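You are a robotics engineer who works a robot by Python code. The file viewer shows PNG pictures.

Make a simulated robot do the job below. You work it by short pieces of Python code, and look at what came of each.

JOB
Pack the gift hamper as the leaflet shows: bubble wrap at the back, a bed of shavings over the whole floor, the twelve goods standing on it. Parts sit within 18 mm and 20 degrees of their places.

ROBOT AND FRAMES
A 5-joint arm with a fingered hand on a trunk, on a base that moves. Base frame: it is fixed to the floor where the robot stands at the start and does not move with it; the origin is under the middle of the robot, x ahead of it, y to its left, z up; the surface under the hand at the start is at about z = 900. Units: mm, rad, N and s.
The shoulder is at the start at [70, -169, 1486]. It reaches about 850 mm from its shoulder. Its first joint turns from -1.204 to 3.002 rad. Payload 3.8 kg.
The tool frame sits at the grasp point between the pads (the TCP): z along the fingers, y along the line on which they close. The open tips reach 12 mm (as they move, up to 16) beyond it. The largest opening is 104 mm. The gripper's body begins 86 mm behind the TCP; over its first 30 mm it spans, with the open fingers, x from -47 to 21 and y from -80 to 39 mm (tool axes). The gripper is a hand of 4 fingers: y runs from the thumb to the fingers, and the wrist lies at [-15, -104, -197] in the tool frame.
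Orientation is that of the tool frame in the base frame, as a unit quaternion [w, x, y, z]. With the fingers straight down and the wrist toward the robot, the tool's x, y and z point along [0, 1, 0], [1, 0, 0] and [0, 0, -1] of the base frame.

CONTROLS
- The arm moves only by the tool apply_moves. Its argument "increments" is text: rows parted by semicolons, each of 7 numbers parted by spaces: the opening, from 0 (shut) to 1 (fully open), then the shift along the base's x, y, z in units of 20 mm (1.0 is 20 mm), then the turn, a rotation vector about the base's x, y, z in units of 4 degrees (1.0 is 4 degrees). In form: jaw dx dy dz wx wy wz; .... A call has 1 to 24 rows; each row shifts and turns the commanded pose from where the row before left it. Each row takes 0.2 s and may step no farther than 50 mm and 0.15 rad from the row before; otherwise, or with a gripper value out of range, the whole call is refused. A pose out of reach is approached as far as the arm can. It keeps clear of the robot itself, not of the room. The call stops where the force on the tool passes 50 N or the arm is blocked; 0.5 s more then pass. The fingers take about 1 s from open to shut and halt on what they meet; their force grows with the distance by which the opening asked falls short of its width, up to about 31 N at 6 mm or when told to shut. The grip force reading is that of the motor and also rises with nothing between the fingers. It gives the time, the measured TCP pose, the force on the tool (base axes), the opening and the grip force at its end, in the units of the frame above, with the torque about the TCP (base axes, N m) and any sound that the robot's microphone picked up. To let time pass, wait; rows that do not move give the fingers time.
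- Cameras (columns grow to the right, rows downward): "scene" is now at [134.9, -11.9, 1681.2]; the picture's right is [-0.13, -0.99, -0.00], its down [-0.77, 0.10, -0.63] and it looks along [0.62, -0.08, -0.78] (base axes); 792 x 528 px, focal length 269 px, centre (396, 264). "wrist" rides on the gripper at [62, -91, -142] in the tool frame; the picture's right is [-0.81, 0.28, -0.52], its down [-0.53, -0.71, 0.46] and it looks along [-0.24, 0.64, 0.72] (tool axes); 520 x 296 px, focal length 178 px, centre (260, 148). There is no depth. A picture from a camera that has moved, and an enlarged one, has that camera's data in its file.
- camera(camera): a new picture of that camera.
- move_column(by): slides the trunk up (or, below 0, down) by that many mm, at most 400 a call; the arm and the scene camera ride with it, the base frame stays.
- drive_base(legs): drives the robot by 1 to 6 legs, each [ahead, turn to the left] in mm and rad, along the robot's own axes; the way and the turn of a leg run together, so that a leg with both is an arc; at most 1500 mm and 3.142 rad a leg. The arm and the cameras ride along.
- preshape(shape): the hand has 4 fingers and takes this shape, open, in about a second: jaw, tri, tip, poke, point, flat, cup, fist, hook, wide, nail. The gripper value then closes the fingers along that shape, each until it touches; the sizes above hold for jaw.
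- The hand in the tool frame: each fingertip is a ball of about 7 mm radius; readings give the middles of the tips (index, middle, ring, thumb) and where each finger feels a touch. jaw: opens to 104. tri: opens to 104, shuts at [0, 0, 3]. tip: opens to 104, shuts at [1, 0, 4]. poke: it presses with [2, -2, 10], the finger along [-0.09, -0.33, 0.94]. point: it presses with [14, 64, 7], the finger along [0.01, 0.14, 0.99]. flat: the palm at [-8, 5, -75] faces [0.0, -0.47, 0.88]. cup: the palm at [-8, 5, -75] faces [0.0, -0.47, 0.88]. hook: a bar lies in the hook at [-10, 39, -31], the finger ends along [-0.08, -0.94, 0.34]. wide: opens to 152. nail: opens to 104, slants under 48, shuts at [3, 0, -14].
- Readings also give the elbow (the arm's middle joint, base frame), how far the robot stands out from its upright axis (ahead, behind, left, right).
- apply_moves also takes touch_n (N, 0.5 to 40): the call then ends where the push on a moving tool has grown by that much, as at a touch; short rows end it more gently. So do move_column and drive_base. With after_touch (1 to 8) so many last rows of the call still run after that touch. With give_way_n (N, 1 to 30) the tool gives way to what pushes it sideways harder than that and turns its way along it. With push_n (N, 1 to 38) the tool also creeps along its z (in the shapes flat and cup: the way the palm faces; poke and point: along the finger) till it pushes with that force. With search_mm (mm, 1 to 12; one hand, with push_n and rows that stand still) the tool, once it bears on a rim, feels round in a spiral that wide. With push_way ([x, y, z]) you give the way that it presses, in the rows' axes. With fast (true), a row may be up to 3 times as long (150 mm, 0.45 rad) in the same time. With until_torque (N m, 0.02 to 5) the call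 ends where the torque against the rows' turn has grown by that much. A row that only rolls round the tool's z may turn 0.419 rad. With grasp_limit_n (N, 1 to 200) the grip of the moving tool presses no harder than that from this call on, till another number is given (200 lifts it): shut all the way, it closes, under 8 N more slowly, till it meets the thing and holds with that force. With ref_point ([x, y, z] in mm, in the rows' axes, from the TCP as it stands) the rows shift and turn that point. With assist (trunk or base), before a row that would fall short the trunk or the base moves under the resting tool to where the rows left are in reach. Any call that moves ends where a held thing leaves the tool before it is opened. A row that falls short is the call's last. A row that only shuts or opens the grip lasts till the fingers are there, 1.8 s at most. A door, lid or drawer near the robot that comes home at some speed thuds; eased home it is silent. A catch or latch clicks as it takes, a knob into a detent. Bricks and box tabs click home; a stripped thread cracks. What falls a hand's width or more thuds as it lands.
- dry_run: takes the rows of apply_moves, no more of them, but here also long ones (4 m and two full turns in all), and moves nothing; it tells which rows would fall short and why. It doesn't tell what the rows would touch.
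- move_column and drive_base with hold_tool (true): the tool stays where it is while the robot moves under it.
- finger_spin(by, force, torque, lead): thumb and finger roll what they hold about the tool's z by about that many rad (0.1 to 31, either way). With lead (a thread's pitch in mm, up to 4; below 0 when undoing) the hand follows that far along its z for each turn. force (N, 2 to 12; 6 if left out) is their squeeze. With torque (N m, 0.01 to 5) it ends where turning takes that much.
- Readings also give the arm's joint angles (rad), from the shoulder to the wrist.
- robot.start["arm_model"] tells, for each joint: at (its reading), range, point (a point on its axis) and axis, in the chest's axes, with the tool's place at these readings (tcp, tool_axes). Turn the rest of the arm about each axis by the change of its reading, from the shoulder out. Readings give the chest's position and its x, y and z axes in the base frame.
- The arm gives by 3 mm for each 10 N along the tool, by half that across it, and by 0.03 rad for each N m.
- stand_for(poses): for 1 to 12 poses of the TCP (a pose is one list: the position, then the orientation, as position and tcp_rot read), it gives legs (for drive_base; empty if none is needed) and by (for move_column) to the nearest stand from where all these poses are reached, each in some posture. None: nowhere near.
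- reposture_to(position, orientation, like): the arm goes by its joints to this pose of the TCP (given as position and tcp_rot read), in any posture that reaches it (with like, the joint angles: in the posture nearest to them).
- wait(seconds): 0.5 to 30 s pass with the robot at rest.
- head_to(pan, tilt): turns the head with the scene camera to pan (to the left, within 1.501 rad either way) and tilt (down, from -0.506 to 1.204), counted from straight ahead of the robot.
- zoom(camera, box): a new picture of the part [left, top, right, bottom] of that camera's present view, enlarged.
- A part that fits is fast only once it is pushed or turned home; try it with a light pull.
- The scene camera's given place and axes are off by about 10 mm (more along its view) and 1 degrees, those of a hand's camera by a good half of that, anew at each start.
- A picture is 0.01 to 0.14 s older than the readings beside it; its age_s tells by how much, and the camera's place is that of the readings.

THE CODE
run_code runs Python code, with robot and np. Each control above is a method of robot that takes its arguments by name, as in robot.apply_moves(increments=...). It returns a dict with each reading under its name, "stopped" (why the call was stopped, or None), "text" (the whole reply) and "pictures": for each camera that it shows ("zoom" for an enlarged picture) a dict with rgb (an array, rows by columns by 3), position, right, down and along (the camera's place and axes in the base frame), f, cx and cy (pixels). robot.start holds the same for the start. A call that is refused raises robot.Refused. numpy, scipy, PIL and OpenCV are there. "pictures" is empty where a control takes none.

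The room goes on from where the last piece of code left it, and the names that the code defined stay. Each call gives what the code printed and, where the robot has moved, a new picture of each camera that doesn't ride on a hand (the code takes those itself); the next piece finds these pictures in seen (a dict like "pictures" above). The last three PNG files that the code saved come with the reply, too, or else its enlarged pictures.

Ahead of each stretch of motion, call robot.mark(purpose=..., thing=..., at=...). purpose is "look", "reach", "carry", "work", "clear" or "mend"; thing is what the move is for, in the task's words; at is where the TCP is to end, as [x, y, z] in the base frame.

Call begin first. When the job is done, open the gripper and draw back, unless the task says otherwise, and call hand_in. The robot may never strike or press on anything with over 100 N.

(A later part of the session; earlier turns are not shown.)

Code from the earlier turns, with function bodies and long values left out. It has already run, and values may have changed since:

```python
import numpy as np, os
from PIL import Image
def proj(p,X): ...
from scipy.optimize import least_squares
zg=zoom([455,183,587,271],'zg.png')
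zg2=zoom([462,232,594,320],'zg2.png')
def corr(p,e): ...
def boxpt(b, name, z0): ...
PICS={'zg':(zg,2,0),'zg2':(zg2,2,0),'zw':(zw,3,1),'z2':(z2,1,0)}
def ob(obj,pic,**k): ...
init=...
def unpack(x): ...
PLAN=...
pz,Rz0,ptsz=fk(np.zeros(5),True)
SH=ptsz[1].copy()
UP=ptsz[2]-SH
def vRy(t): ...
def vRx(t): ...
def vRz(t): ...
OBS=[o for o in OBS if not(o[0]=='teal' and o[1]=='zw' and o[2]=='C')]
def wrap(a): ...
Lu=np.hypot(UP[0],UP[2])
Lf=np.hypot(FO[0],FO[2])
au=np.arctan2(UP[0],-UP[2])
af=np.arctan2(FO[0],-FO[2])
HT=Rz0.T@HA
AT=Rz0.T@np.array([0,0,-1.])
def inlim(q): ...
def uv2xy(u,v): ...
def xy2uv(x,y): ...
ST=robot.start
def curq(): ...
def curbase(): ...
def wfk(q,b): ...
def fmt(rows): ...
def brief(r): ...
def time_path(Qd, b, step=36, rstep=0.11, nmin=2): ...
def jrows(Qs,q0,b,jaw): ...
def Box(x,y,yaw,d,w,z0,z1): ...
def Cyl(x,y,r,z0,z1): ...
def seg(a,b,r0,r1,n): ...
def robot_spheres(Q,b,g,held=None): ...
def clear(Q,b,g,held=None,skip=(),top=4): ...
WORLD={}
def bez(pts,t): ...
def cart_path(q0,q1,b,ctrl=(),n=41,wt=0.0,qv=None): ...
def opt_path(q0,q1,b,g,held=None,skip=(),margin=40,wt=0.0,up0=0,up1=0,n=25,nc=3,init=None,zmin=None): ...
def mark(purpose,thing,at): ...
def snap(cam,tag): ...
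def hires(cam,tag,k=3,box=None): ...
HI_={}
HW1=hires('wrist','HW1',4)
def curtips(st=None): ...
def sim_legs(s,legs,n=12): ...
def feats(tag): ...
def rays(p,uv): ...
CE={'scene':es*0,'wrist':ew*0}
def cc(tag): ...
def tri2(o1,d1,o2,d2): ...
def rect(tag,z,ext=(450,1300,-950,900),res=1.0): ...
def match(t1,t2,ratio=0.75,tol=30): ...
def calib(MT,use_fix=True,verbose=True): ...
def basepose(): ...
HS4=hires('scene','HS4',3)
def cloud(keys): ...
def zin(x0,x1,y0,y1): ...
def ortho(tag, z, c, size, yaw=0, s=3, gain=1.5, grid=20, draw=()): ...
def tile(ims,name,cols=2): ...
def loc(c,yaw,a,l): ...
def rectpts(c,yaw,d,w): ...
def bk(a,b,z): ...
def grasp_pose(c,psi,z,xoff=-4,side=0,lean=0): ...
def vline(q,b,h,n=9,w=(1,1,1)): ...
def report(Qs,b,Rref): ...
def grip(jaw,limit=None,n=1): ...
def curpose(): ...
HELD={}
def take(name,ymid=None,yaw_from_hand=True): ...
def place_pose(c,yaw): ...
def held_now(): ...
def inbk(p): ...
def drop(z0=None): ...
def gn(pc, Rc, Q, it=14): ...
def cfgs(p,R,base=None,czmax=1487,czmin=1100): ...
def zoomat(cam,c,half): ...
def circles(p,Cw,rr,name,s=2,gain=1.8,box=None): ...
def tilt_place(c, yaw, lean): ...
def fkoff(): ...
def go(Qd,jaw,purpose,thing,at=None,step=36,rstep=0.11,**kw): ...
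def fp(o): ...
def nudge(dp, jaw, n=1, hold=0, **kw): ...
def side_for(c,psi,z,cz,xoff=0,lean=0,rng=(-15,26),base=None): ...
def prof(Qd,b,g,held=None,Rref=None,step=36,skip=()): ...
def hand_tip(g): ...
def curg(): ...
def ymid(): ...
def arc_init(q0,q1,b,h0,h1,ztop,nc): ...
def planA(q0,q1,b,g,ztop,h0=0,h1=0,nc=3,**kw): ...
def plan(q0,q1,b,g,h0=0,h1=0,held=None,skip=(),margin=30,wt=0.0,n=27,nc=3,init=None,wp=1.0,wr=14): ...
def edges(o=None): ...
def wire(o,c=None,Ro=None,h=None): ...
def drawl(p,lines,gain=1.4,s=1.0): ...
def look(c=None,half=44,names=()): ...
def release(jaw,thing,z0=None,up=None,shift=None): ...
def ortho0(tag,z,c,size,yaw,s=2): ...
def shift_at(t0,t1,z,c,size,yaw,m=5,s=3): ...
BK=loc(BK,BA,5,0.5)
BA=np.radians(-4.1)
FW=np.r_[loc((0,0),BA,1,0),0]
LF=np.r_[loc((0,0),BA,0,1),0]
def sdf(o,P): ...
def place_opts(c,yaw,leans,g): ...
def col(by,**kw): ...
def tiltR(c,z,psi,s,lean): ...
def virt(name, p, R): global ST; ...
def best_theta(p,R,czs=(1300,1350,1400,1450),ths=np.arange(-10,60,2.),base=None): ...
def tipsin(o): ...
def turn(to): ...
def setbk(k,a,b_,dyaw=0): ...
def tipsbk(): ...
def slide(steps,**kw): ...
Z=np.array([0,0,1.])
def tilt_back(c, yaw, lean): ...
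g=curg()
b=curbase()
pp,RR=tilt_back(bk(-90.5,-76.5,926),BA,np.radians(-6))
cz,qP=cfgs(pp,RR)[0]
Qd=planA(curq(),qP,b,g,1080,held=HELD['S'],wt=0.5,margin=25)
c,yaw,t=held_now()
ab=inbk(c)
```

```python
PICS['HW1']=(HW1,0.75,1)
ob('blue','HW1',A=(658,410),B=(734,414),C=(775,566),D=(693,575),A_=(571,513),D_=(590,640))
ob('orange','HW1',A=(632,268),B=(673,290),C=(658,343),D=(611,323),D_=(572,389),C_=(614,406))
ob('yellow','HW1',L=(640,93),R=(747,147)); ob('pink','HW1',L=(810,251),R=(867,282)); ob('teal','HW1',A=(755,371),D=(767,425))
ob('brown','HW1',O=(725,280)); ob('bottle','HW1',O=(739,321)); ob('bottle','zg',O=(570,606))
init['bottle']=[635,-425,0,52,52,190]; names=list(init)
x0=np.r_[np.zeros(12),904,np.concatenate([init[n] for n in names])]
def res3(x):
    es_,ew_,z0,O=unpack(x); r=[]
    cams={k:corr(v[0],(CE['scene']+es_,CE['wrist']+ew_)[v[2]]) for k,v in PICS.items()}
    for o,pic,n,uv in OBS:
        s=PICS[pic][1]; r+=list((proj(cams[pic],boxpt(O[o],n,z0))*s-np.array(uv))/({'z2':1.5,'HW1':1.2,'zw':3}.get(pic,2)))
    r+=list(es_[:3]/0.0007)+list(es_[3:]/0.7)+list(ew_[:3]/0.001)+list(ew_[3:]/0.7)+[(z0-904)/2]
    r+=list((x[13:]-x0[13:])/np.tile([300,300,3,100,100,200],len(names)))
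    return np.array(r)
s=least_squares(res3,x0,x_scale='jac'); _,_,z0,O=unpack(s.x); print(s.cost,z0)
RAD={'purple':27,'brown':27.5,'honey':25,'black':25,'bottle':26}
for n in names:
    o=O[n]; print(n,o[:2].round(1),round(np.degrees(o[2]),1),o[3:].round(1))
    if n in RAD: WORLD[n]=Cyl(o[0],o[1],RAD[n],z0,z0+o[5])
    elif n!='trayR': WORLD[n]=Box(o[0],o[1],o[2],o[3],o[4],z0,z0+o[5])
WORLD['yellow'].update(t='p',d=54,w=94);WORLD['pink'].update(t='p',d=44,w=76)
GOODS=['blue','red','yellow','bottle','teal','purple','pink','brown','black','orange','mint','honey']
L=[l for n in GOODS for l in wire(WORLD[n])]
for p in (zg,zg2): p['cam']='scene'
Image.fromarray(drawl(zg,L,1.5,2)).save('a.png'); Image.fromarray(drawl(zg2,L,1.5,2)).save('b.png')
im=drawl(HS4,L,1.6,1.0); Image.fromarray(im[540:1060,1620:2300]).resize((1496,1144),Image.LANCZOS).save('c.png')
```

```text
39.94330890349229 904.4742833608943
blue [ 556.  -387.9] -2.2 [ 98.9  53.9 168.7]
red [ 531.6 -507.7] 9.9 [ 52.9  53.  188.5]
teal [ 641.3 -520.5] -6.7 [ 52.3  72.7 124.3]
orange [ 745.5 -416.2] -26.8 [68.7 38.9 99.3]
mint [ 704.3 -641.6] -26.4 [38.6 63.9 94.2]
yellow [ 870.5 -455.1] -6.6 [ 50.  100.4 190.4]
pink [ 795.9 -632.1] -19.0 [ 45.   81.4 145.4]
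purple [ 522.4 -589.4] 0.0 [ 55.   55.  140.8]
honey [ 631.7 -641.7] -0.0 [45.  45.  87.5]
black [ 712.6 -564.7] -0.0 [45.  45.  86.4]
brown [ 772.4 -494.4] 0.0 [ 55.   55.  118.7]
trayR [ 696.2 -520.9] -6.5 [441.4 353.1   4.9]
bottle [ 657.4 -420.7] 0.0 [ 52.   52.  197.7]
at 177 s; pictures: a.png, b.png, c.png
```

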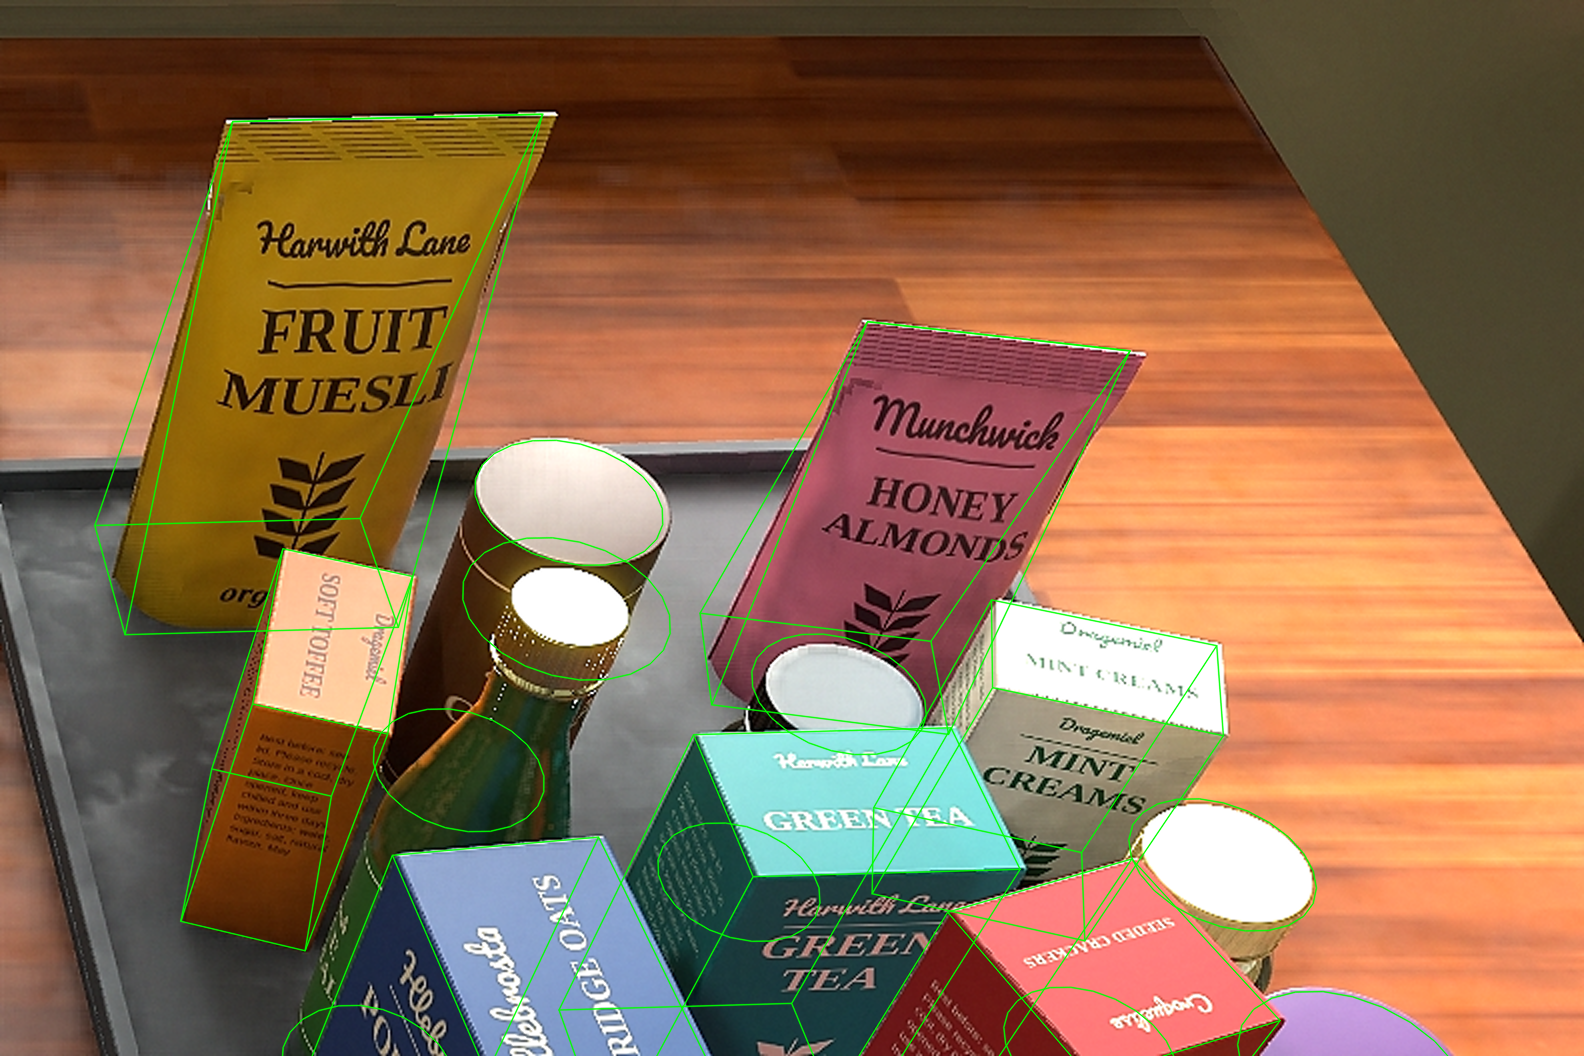

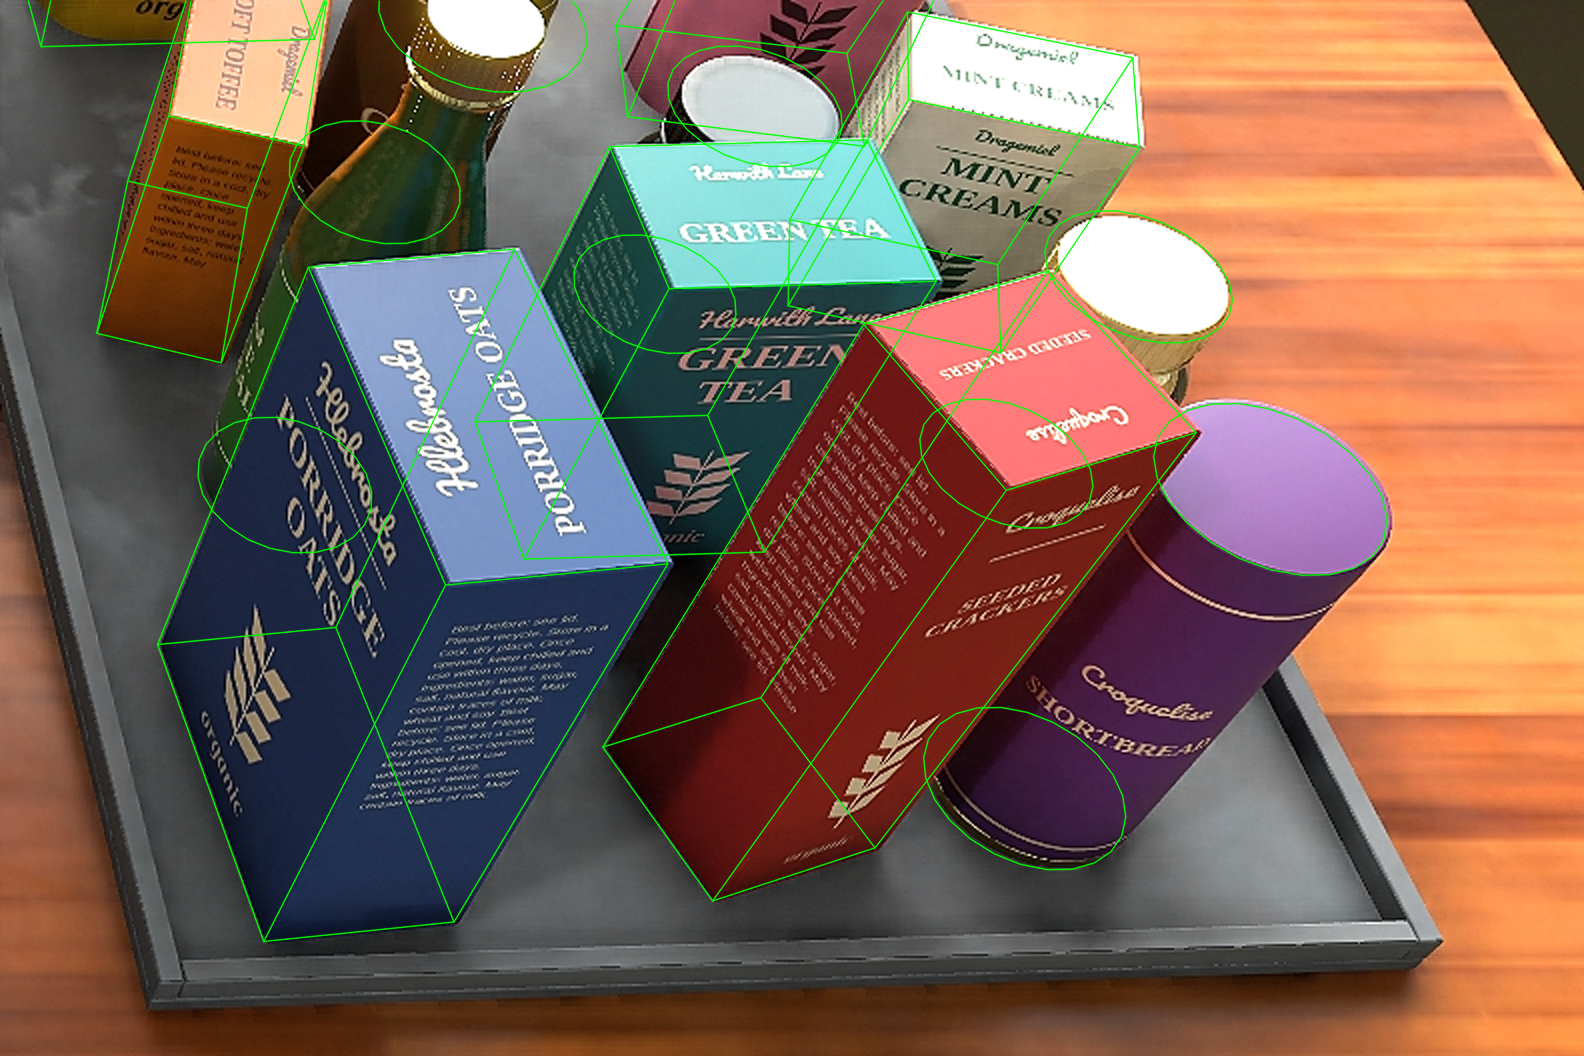

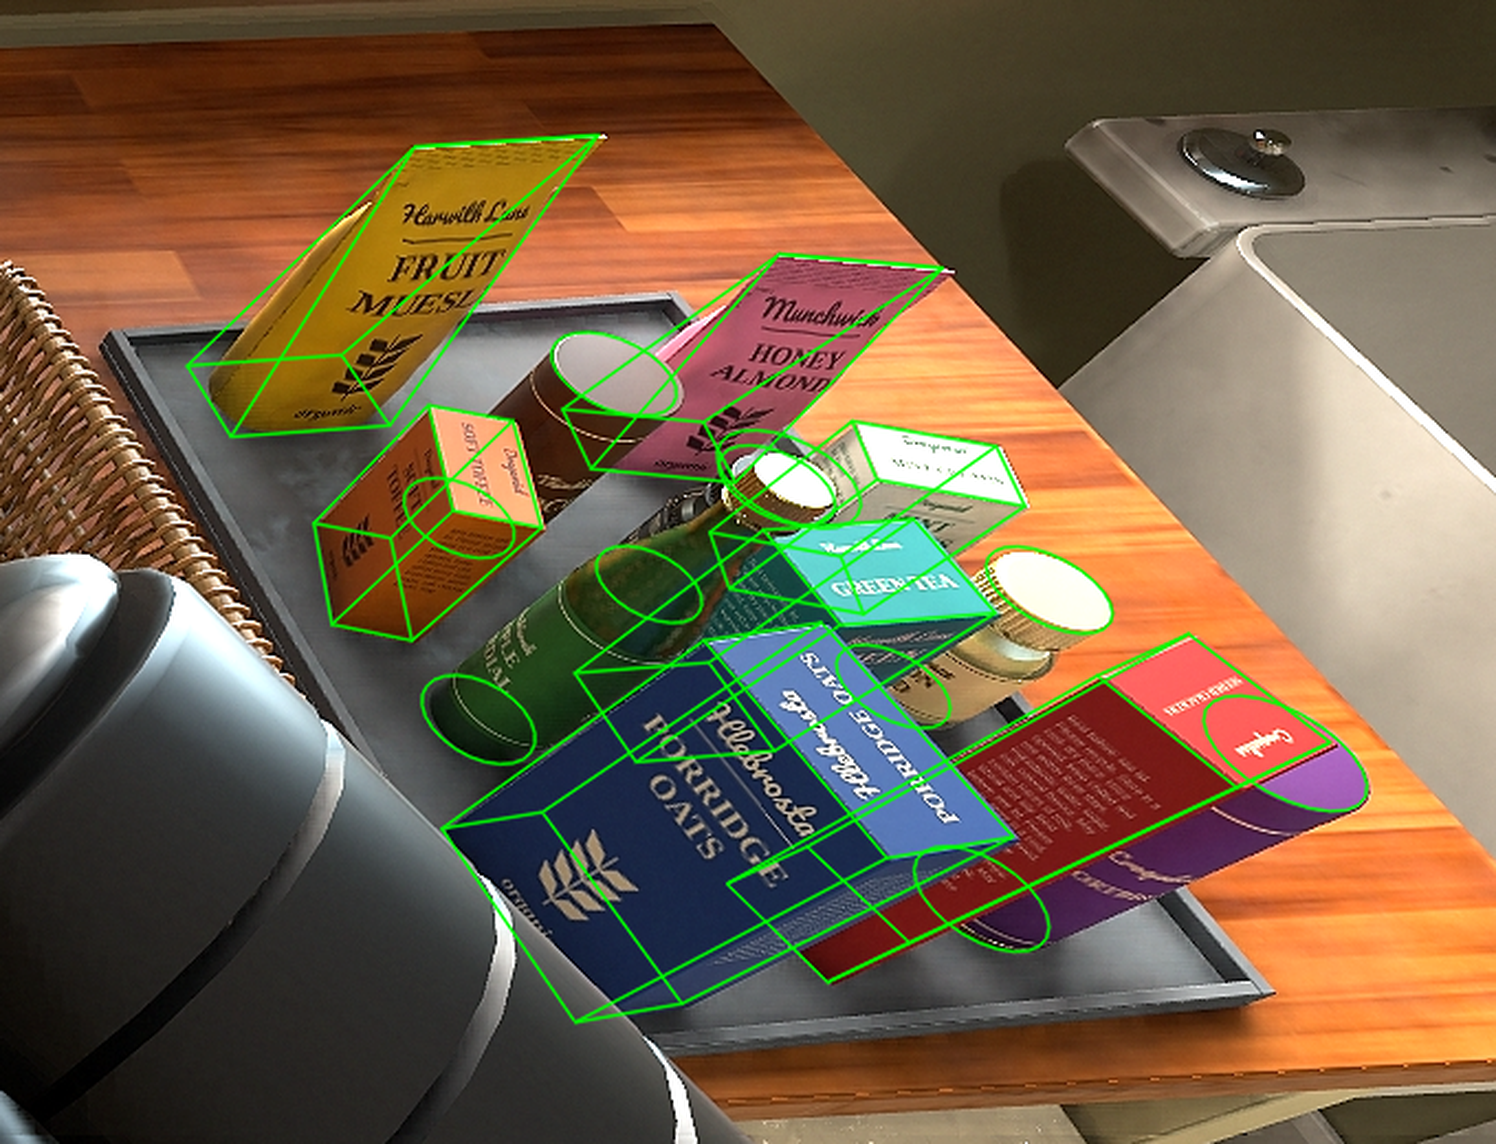

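```python
import inspect, time
names=[n for n,v in globals().items() if inspect.isfunction(v)]
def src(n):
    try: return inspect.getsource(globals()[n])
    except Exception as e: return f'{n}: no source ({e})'
print([n for n in names])
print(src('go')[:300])
AM=robot.start['arm_model']; print(AM)
```

```text
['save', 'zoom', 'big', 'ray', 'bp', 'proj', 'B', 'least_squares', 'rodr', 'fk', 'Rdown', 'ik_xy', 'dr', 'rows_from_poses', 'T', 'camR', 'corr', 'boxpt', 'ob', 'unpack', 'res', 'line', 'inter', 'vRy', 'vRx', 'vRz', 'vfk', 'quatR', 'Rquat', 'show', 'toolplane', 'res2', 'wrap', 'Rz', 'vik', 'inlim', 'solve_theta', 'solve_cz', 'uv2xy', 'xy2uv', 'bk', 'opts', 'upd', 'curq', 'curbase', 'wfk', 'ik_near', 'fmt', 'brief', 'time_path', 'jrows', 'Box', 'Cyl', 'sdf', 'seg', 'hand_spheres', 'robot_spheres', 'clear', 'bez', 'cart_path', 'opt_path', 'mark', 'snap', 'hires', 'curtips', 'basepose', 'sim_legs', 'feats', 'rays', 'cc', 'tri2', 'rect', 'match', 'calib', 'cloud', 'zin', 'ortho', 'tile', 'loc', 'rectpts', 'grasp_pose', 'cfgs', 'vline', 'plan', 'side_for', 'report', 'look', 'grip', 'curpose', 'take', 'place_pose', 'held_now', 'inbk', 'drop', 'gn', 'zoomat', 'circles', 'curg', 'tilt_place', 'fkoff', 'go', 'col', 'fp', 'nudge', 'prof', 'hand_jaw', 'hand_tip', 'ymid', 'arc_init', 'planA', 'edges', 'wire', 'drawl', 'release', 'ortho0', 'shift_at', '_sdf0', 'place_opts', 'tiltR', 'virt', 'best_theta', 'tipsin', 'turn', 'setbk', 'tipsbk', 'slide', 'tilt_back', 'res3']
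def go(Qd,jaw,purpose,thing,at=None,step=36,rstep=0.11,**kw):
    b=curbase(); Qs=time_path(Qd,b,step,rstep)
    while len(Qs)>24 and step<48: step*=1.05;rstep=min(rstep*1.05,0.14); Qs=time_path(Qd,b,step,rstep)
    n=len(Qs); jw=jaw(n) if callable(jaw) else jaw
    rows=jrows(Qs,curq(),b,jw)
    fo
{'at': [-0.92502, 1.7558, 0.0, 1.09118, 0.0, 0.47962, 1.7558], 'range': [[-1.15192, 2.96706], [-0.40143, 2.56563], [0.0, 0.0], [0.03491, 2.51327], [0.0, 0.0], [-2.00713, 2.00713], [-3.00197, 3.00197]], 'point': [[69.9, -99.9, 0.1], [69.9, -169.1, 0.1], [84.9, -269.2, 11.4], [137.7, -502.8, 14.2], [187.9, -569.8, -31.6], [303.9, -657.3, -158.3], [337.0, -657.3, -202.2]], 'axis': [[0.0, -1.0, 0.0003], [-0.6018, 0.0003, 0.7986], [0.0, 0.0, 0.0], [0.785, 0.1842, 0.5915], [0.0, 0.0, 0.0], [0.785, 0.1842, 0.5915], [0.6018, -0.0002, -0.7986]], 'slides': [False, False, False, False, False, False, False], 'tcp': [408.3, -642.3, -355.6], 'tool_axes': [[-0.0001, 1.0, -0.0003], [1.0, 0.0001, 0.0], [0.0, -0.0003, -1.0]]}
at 177 s; pictures: none, as the robot has not moved
```

```python
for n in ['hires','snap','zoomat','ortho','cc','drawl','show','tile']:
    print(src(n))
p=hires('scene','s0',2)
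print(ST['text'])
Image.fromarray(HI_['s0']['rgb']).save('s0.png')
```

```text
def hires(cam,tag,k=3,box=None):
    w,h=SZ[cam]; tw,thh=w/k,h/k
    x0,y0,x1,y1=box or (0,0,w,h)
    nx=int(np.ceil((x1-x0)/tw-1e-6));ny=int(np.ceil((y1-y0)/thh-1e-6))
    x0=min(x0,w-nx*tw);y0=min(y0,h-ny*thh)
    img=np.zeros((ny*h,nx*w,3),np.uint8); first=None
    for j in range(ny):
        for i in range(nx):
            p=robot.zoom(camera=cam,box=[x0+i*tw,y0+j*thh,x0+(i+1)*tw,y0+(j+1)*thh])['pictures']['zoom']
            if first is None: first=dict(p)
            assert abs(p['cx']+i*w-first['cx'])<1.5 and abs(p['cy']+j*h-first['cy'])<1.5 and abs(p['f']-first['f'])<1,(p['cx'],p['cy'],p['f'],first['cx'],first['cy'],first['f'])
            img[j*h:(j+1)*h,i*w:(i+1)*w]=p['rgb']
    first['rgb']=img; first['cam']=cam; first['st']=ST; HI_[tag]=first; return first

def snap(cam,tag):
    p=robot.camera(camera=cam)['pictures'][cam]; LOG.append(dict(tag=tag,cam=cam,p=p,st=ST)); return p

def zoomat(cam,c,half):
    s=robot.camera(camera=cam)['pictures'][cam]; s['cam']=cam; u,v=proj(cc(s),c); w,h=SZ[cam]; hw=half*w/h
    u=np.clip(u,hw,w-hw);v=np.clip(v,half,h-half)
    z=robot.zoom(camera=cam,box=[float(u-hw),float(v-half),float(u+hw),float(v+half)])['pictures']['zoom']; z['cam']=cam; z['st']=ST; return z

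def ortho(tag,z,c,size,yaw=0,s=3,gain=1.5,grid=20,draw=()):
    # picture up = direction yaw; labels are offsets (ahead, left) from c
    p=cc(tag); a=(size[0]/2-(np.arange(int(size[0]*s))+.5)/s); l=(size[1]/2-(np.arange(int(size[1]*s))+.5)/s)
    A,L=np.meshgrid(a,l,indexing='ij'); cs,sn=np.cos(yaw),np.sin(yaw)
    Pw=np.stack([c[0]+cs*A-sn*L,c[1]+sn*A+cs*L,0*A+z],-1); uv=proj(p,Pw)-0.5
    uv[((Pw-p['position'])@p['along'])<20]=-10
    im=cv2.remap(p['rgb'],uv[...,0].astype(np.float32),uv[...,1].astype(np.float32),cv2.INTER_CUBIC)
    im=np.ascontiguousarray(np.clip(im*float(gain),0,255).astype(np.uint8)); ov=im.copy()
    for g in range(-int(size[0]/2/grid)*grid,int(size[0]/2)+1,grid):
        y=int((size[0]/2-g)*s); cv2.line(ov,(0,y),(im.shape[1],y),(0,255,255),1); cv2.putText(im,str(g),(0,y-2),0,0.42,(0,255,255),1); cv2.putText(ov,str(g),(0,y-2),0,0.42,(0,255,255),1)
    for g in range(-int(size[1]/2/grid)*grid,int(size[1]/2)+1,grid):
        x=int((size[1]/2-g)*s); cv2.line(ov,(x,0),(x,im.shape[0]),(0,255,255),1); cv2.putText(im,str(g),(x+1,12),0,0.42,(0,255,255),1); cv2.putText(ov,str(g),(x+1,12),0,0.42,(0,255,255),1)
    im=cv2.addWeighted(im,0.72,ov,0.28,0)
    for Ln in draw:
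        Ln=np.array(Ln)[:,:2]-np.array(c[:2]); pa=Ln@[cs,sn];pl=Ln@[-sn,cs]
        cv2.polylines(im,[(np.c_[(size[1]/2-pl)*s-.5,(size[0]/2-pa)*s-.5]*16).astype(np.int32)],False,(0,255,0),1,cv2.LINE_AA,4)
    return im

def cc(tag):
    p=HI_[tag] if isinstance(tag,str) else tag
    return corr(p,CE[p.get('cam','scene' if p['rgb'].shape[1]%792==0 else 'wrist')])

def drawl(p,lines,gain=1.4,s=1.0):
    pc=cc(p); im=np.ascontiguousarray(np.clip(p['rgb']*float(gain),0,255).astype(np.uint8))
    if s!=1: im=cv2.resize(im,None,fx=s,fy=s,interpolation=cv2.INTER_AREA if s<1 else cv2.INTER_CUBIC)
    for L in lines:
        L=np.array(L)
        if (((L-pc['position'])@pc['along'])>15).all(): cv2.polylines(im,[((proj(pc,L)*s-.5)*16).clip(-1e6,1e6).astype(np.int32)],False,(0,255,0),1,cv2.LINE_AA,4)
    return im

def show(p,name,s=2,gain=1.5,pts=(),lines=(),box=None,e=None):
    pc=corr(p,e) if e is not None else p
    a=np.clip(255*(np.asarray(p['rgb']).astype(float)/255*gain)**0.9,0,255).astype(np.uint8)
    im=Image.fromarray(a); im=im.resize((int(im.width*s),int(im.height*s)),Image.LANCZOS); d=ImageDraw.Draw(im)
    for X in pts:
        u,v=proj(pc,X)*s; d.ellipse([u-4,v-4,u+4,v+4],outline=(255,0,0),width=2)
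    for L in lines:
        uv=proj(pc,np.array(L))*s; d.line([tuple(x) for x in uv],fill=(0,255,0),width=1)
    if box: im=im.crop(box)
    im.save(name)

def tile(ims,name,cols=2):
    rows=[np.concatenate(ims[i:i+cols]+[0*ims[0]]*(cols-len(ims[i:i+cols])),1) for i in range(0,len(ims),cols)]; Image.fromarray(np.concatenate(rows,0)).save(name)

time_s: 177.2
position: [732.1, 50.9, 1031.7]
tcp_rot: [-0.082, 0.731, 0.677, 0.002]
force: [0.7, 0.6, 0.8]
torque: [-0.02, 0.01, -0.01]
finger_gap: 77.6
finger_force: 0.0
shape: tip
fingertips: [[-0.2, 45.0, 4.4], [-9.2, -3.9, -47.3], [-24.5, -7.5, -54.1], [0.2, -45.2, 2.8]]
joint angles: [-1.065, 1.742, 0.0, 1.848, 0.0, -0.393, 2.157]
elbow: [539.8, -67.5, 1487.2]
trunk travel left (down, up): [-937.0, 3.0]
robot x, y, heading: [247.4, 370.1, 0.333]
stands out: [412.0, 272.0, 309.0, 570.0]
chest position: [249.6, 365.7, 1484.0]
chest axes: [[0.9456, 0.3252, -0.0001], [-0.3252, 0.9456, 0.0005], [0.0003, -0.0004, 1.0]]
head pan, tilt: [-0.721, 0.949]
at 177 s; pictures: s0.png
```

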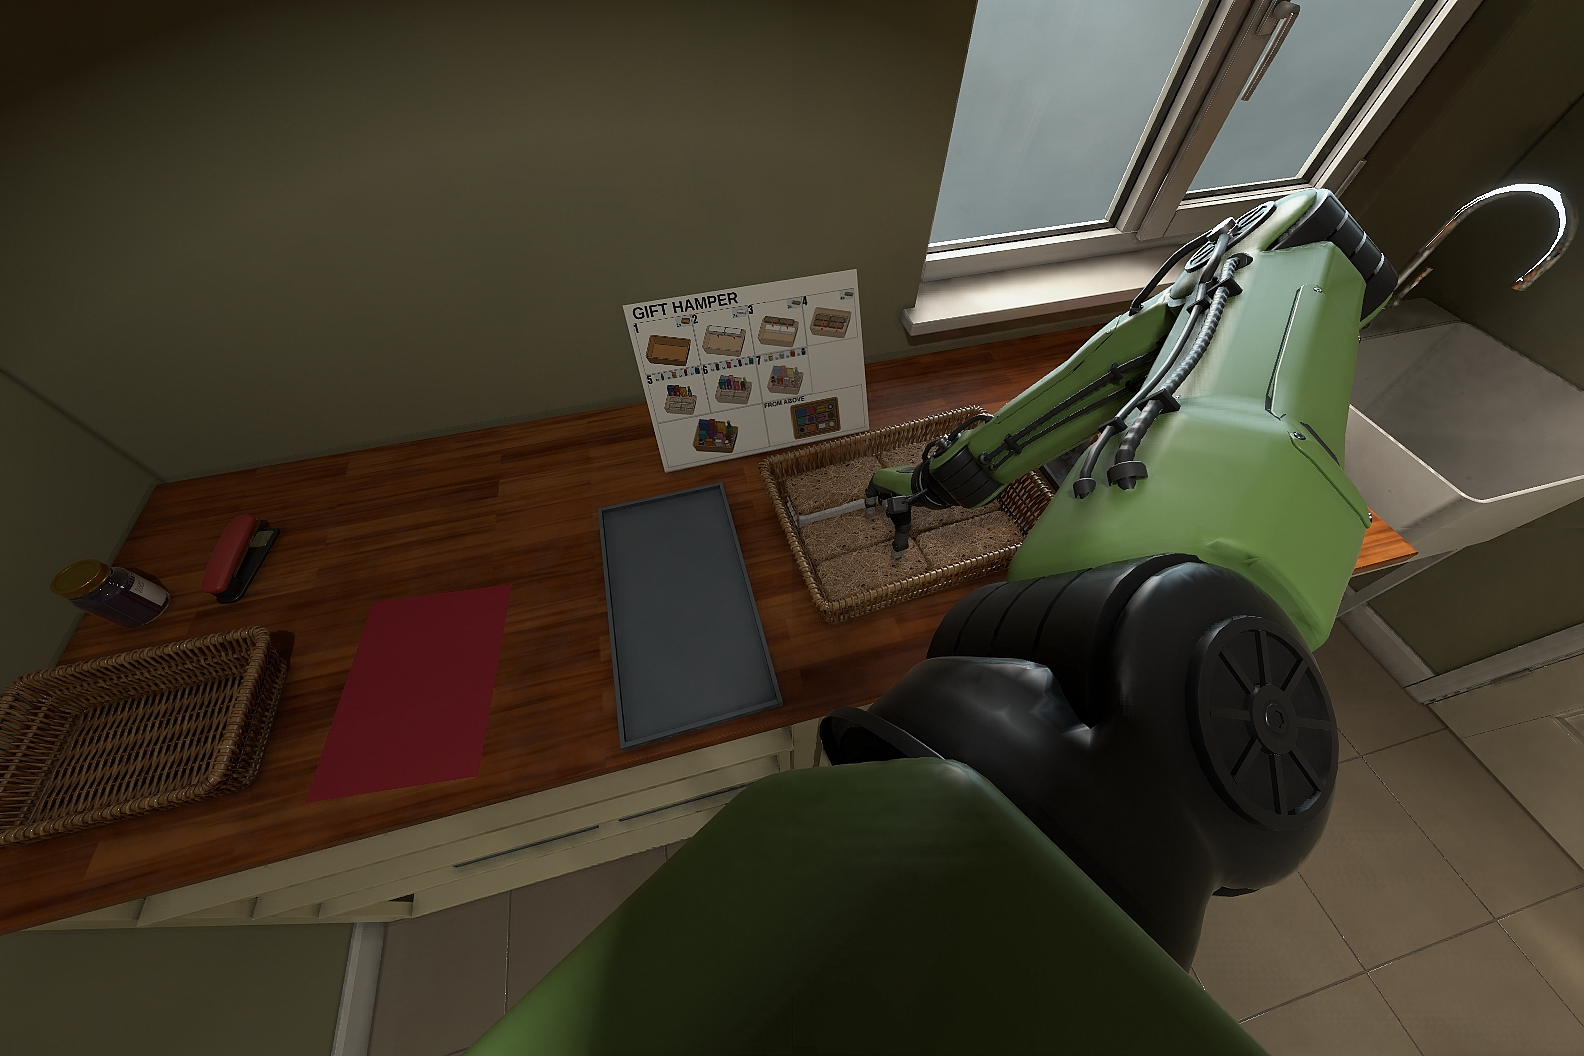

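```python
z=robot.zoom(camera='scene',box=[315,166,447,254-0])['pictures']['zoom']
im=Image.fromarray(np.clip(z['rgb']*1.4,0,255).astype(np.uint8)).resize((1584,1056),Image.LANCZOS); im.save('leaf.png')
w=hires('wrist','w',3); Image.fromarray(np.clip(w['rgb']*1.3,0,255).astype(np.uint8)).save('w.png')
z=zoomat('scene',bk(-40,-40,930),44); Image.fromarray(np.clip(z['rgb']*1.7,0,255).astype(np.uint8)).resize((1584,1056),Image.LANCZOS).save('b.png')
import os; print([f for f in os.listdir('.') if f.endswith('.png')])
```

```text
['za.png', 's0.png', 'r.png', 'plan.png', 'leaf.png', 'a.png', 'zw.png', 'c.png', 'zh.png', 'zf.png', 'w.png', 'zg.png', 'z3.png', 'z1.png', 'o1.png', 'b2.png', 'zg2.png', 'zt.png', 'look.png', 'w0.png', 'o2.png', 'z2.png', 'b1.png', 'zb.png', 'b.png']
at 177 s; pictures: leaf.png, w.png, b.png
```

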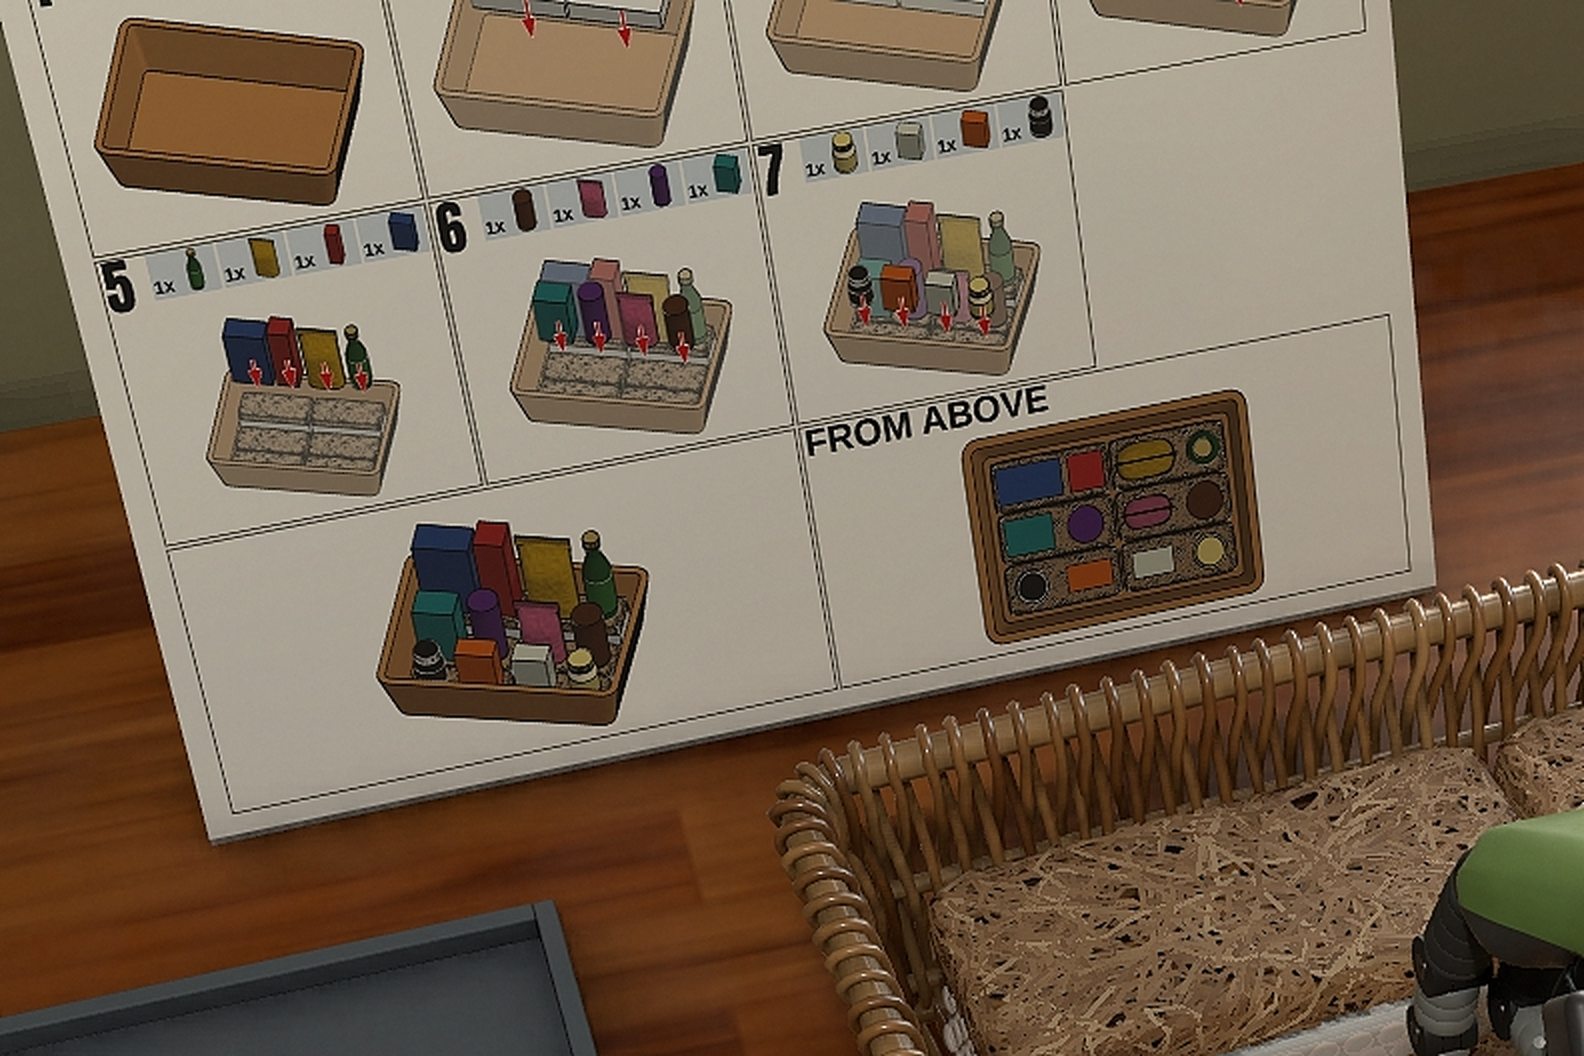

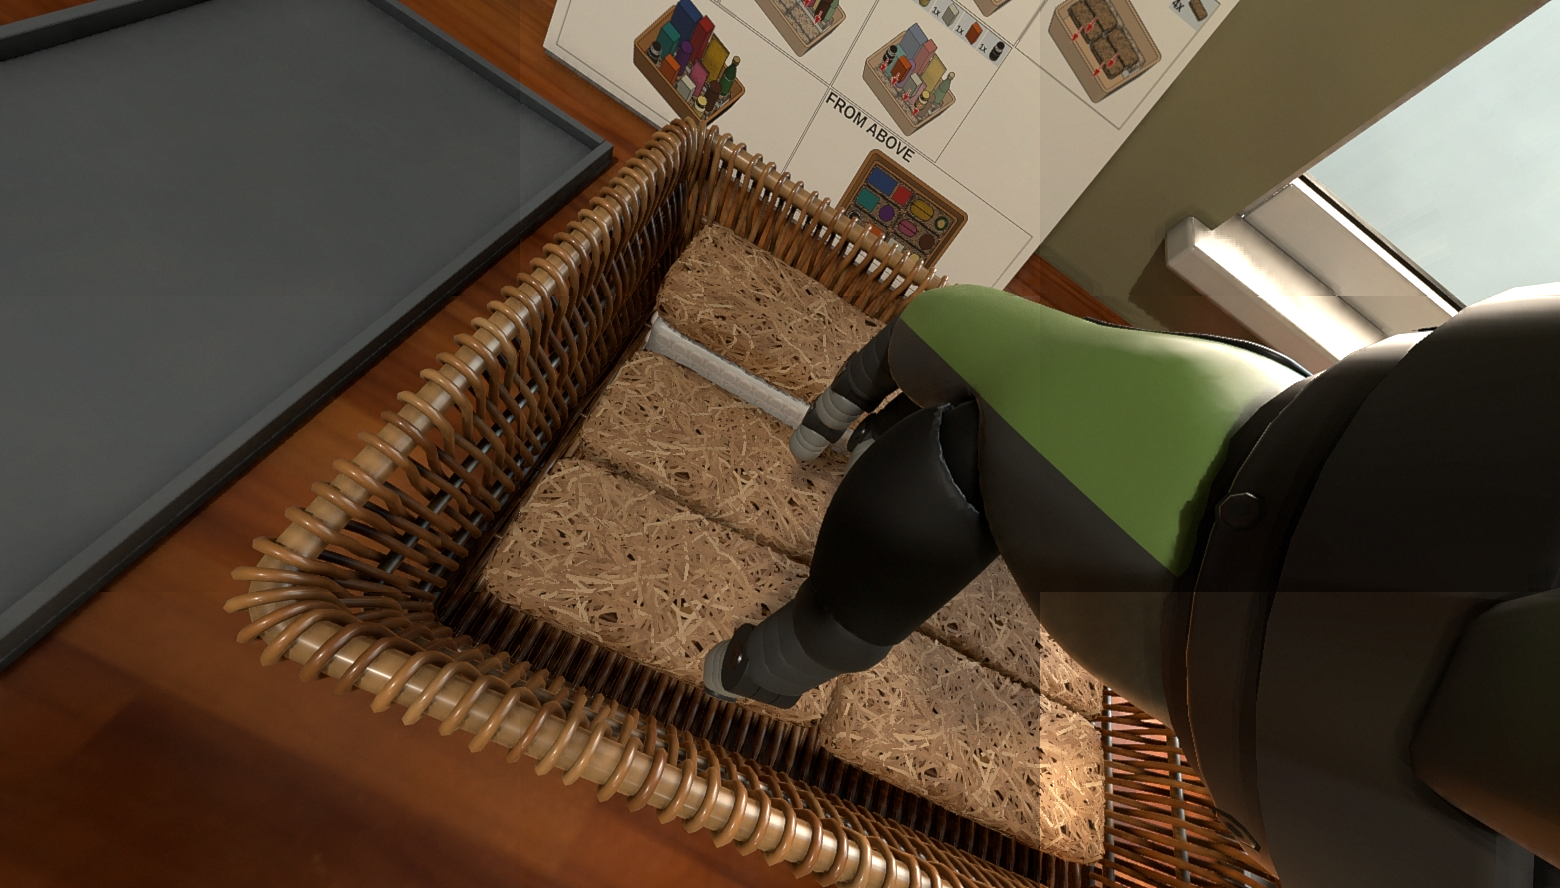

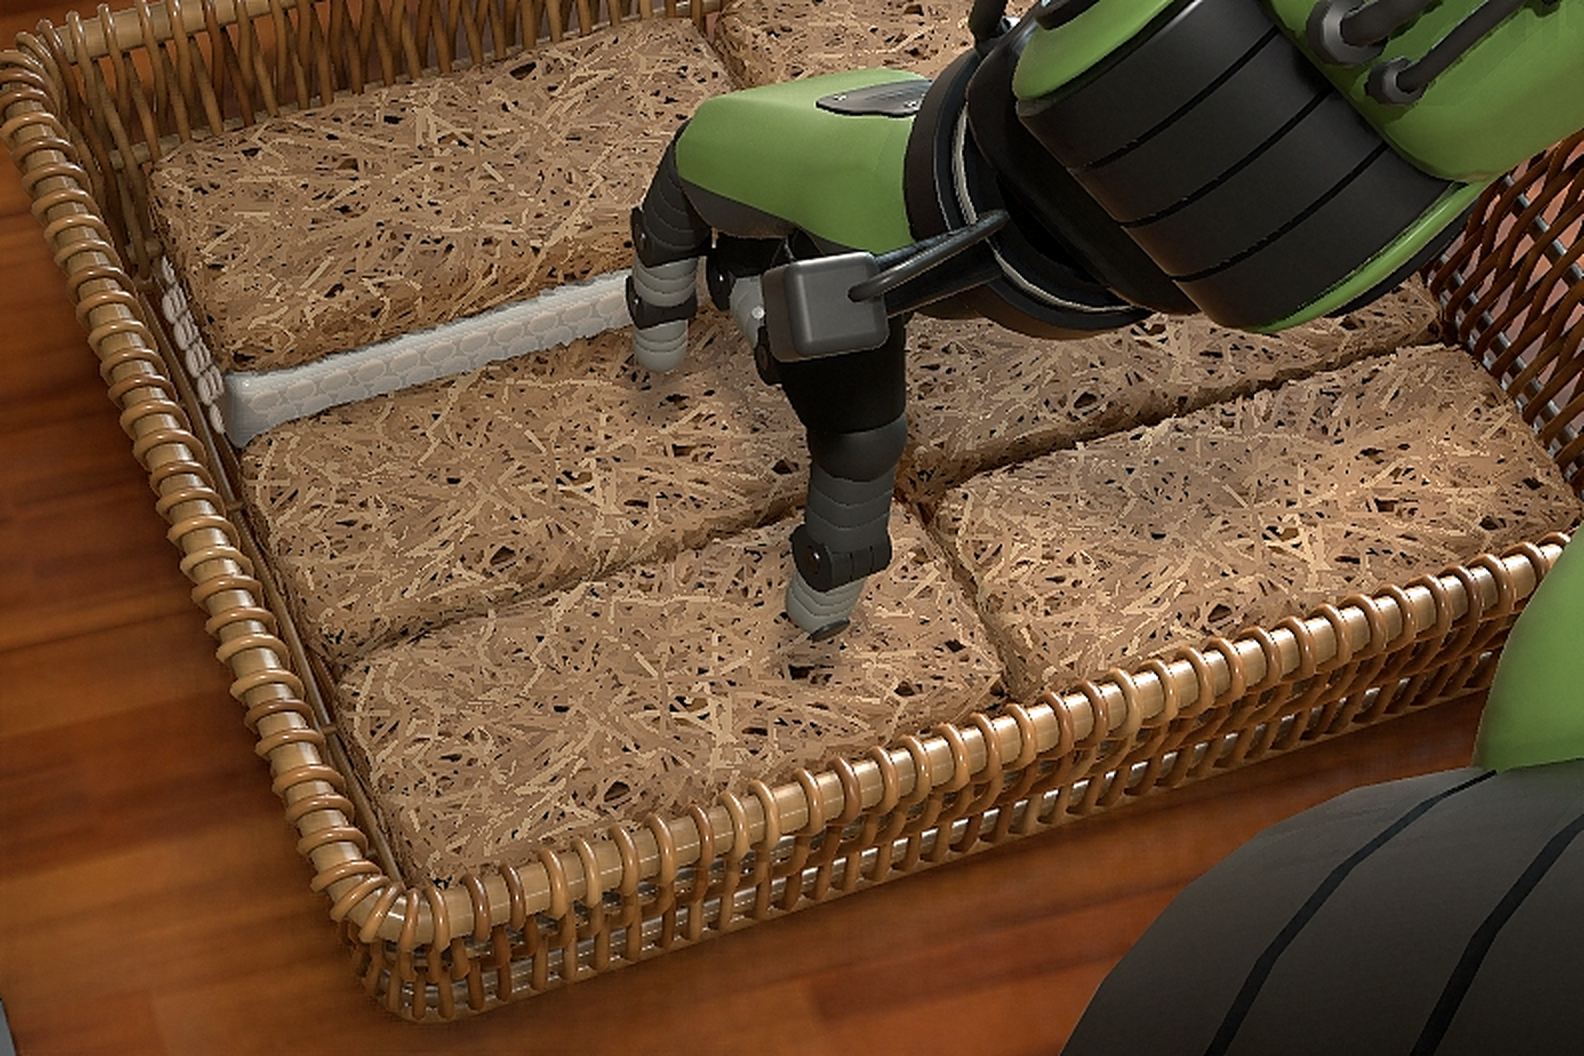

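```python
def ares(P,R,sg,full=False):
    # chest-frame pose -> residual of the arm's one constraint (and the joints)
    d=P-R@HT-SH; a=R@AT; D=np.linalg.norm(d,axis=-1); u=d/D[...,None]
    c=(D**2-Lu**2-Lf**2)/(2*Lu*Lf); val=np.abs(c)<1; q4=np.arccos(np.clip(c,-1,1))+au-af
    vx=UP[0]+Lf*np.sin(q4+af); vz=UP[2]-Lf*np.cos(q4+af)
    n=np.cross(u,a); nn=np.linalg.norm(n,axis=-1,keepdims=True); n=sg*n/(nn+1e-12); w=np.cross(n,u)
    x2=(vx[...,None]*u+vz[...,None]*w)/D[...,None]
    if not full: return x2[...,1],val
    z2=np.cross(x2,n); q1=np.arctan2(x2[...,2],x2[...,0]); q1=np.where(q1<-2,q1+2*np.pi,q1); q2=np.arctan2(z2[...,1],n[...,1])
    R2=vRy(-q1)@vRx(-q2); al=np.einsum('...ji,...j->...i',R2,np.broadcast_to(a,d.shape))
    q6=wrap(np.arctan2(al[...,0],-al[...,2])-q4)
    M=np.swapaxes(R2@vRy(-(q4+q6)),-1,-2)@R@Rz0.T
    q7=-np.arctan2(M[...,1,0]-M[...,0,1],M[...,0,0]+M[...,1,1])
    return np.stack([q1,q2,q4,q6,q7],-1),x2[...,1],val
CZS=np.arange(1050,1500,12.)
def ik_many(p,R,Bs):
    # Bs: (n,3) x,y,theta -> index, cz, q
    Rb=vRz(-Bs[:,2]); P0=np.einsum('nij,nj->ni',Rb,np.array(p)-np.c_[Bs[:,:2],0*Bs[:,0]]); Rc=Rb@R
    P=P0[:,None]-CZS[None,:,None]*np.array([0,0,1.]); I=[];C=[];Q=[]
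    for sg in (1,-1):
        e,v=ares(P,Rc[:,None],sg); i,k=np.where(v[:,:-1]&v[:,1:]&(e[:,:-1]*e[:,1:]<0))
        if not len(i): continue
        c=CZS[k]+12*e[i,k]/(e[i,k]-e[i,k+1]); q,ee,vv=ares(P0[i]-c[:,None]*np.array([0,0,1.]),Rc[i],sg,True)
        ok=inlim(q)&(np.abs(ee)<0.01)&(c<1487); I.append(i[ok]);C.append(c[ok]);Q.append(q[ok])
    if not I: return np.zeros(0,int),np.zeros(0),np.zeros((0,5))
    return np.concatenate(I),np.concatenate(C),np.concatenate(Q)
b=curbase(); p,R,_,_=wfk(curq(),b); print(ik_many(p,R,basepose()[None]),curq(),b)
for k in GOODS:
    o=WORLD[k]; print(k,np.round(xy2uv(o['x'],o['y'])),np.round(xy2uv(*bk(*PLAN[k],0)[:2])))
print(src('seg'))
```

```text
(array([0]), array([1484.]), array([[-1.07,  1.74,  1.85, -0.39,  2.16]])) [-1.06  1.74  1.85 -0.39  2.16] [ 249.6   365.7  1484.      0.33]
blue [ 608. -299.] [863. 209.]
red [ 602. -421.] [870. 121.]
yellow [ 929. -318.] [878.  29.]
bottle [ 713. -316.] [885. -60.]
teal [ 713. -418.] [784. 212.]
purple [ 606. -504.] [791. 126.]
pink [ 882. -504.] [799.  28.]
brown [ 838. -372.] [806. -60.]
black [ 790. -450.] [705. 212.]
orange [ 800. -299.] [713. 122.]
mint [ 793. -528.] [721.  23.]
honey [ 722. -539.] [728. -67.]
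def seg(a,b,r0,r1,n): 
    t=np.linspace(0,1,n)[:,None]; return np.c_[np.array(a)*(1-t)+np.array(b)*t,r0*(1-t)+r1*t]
at 177 s; pictures: none, as the robot has not moved
```

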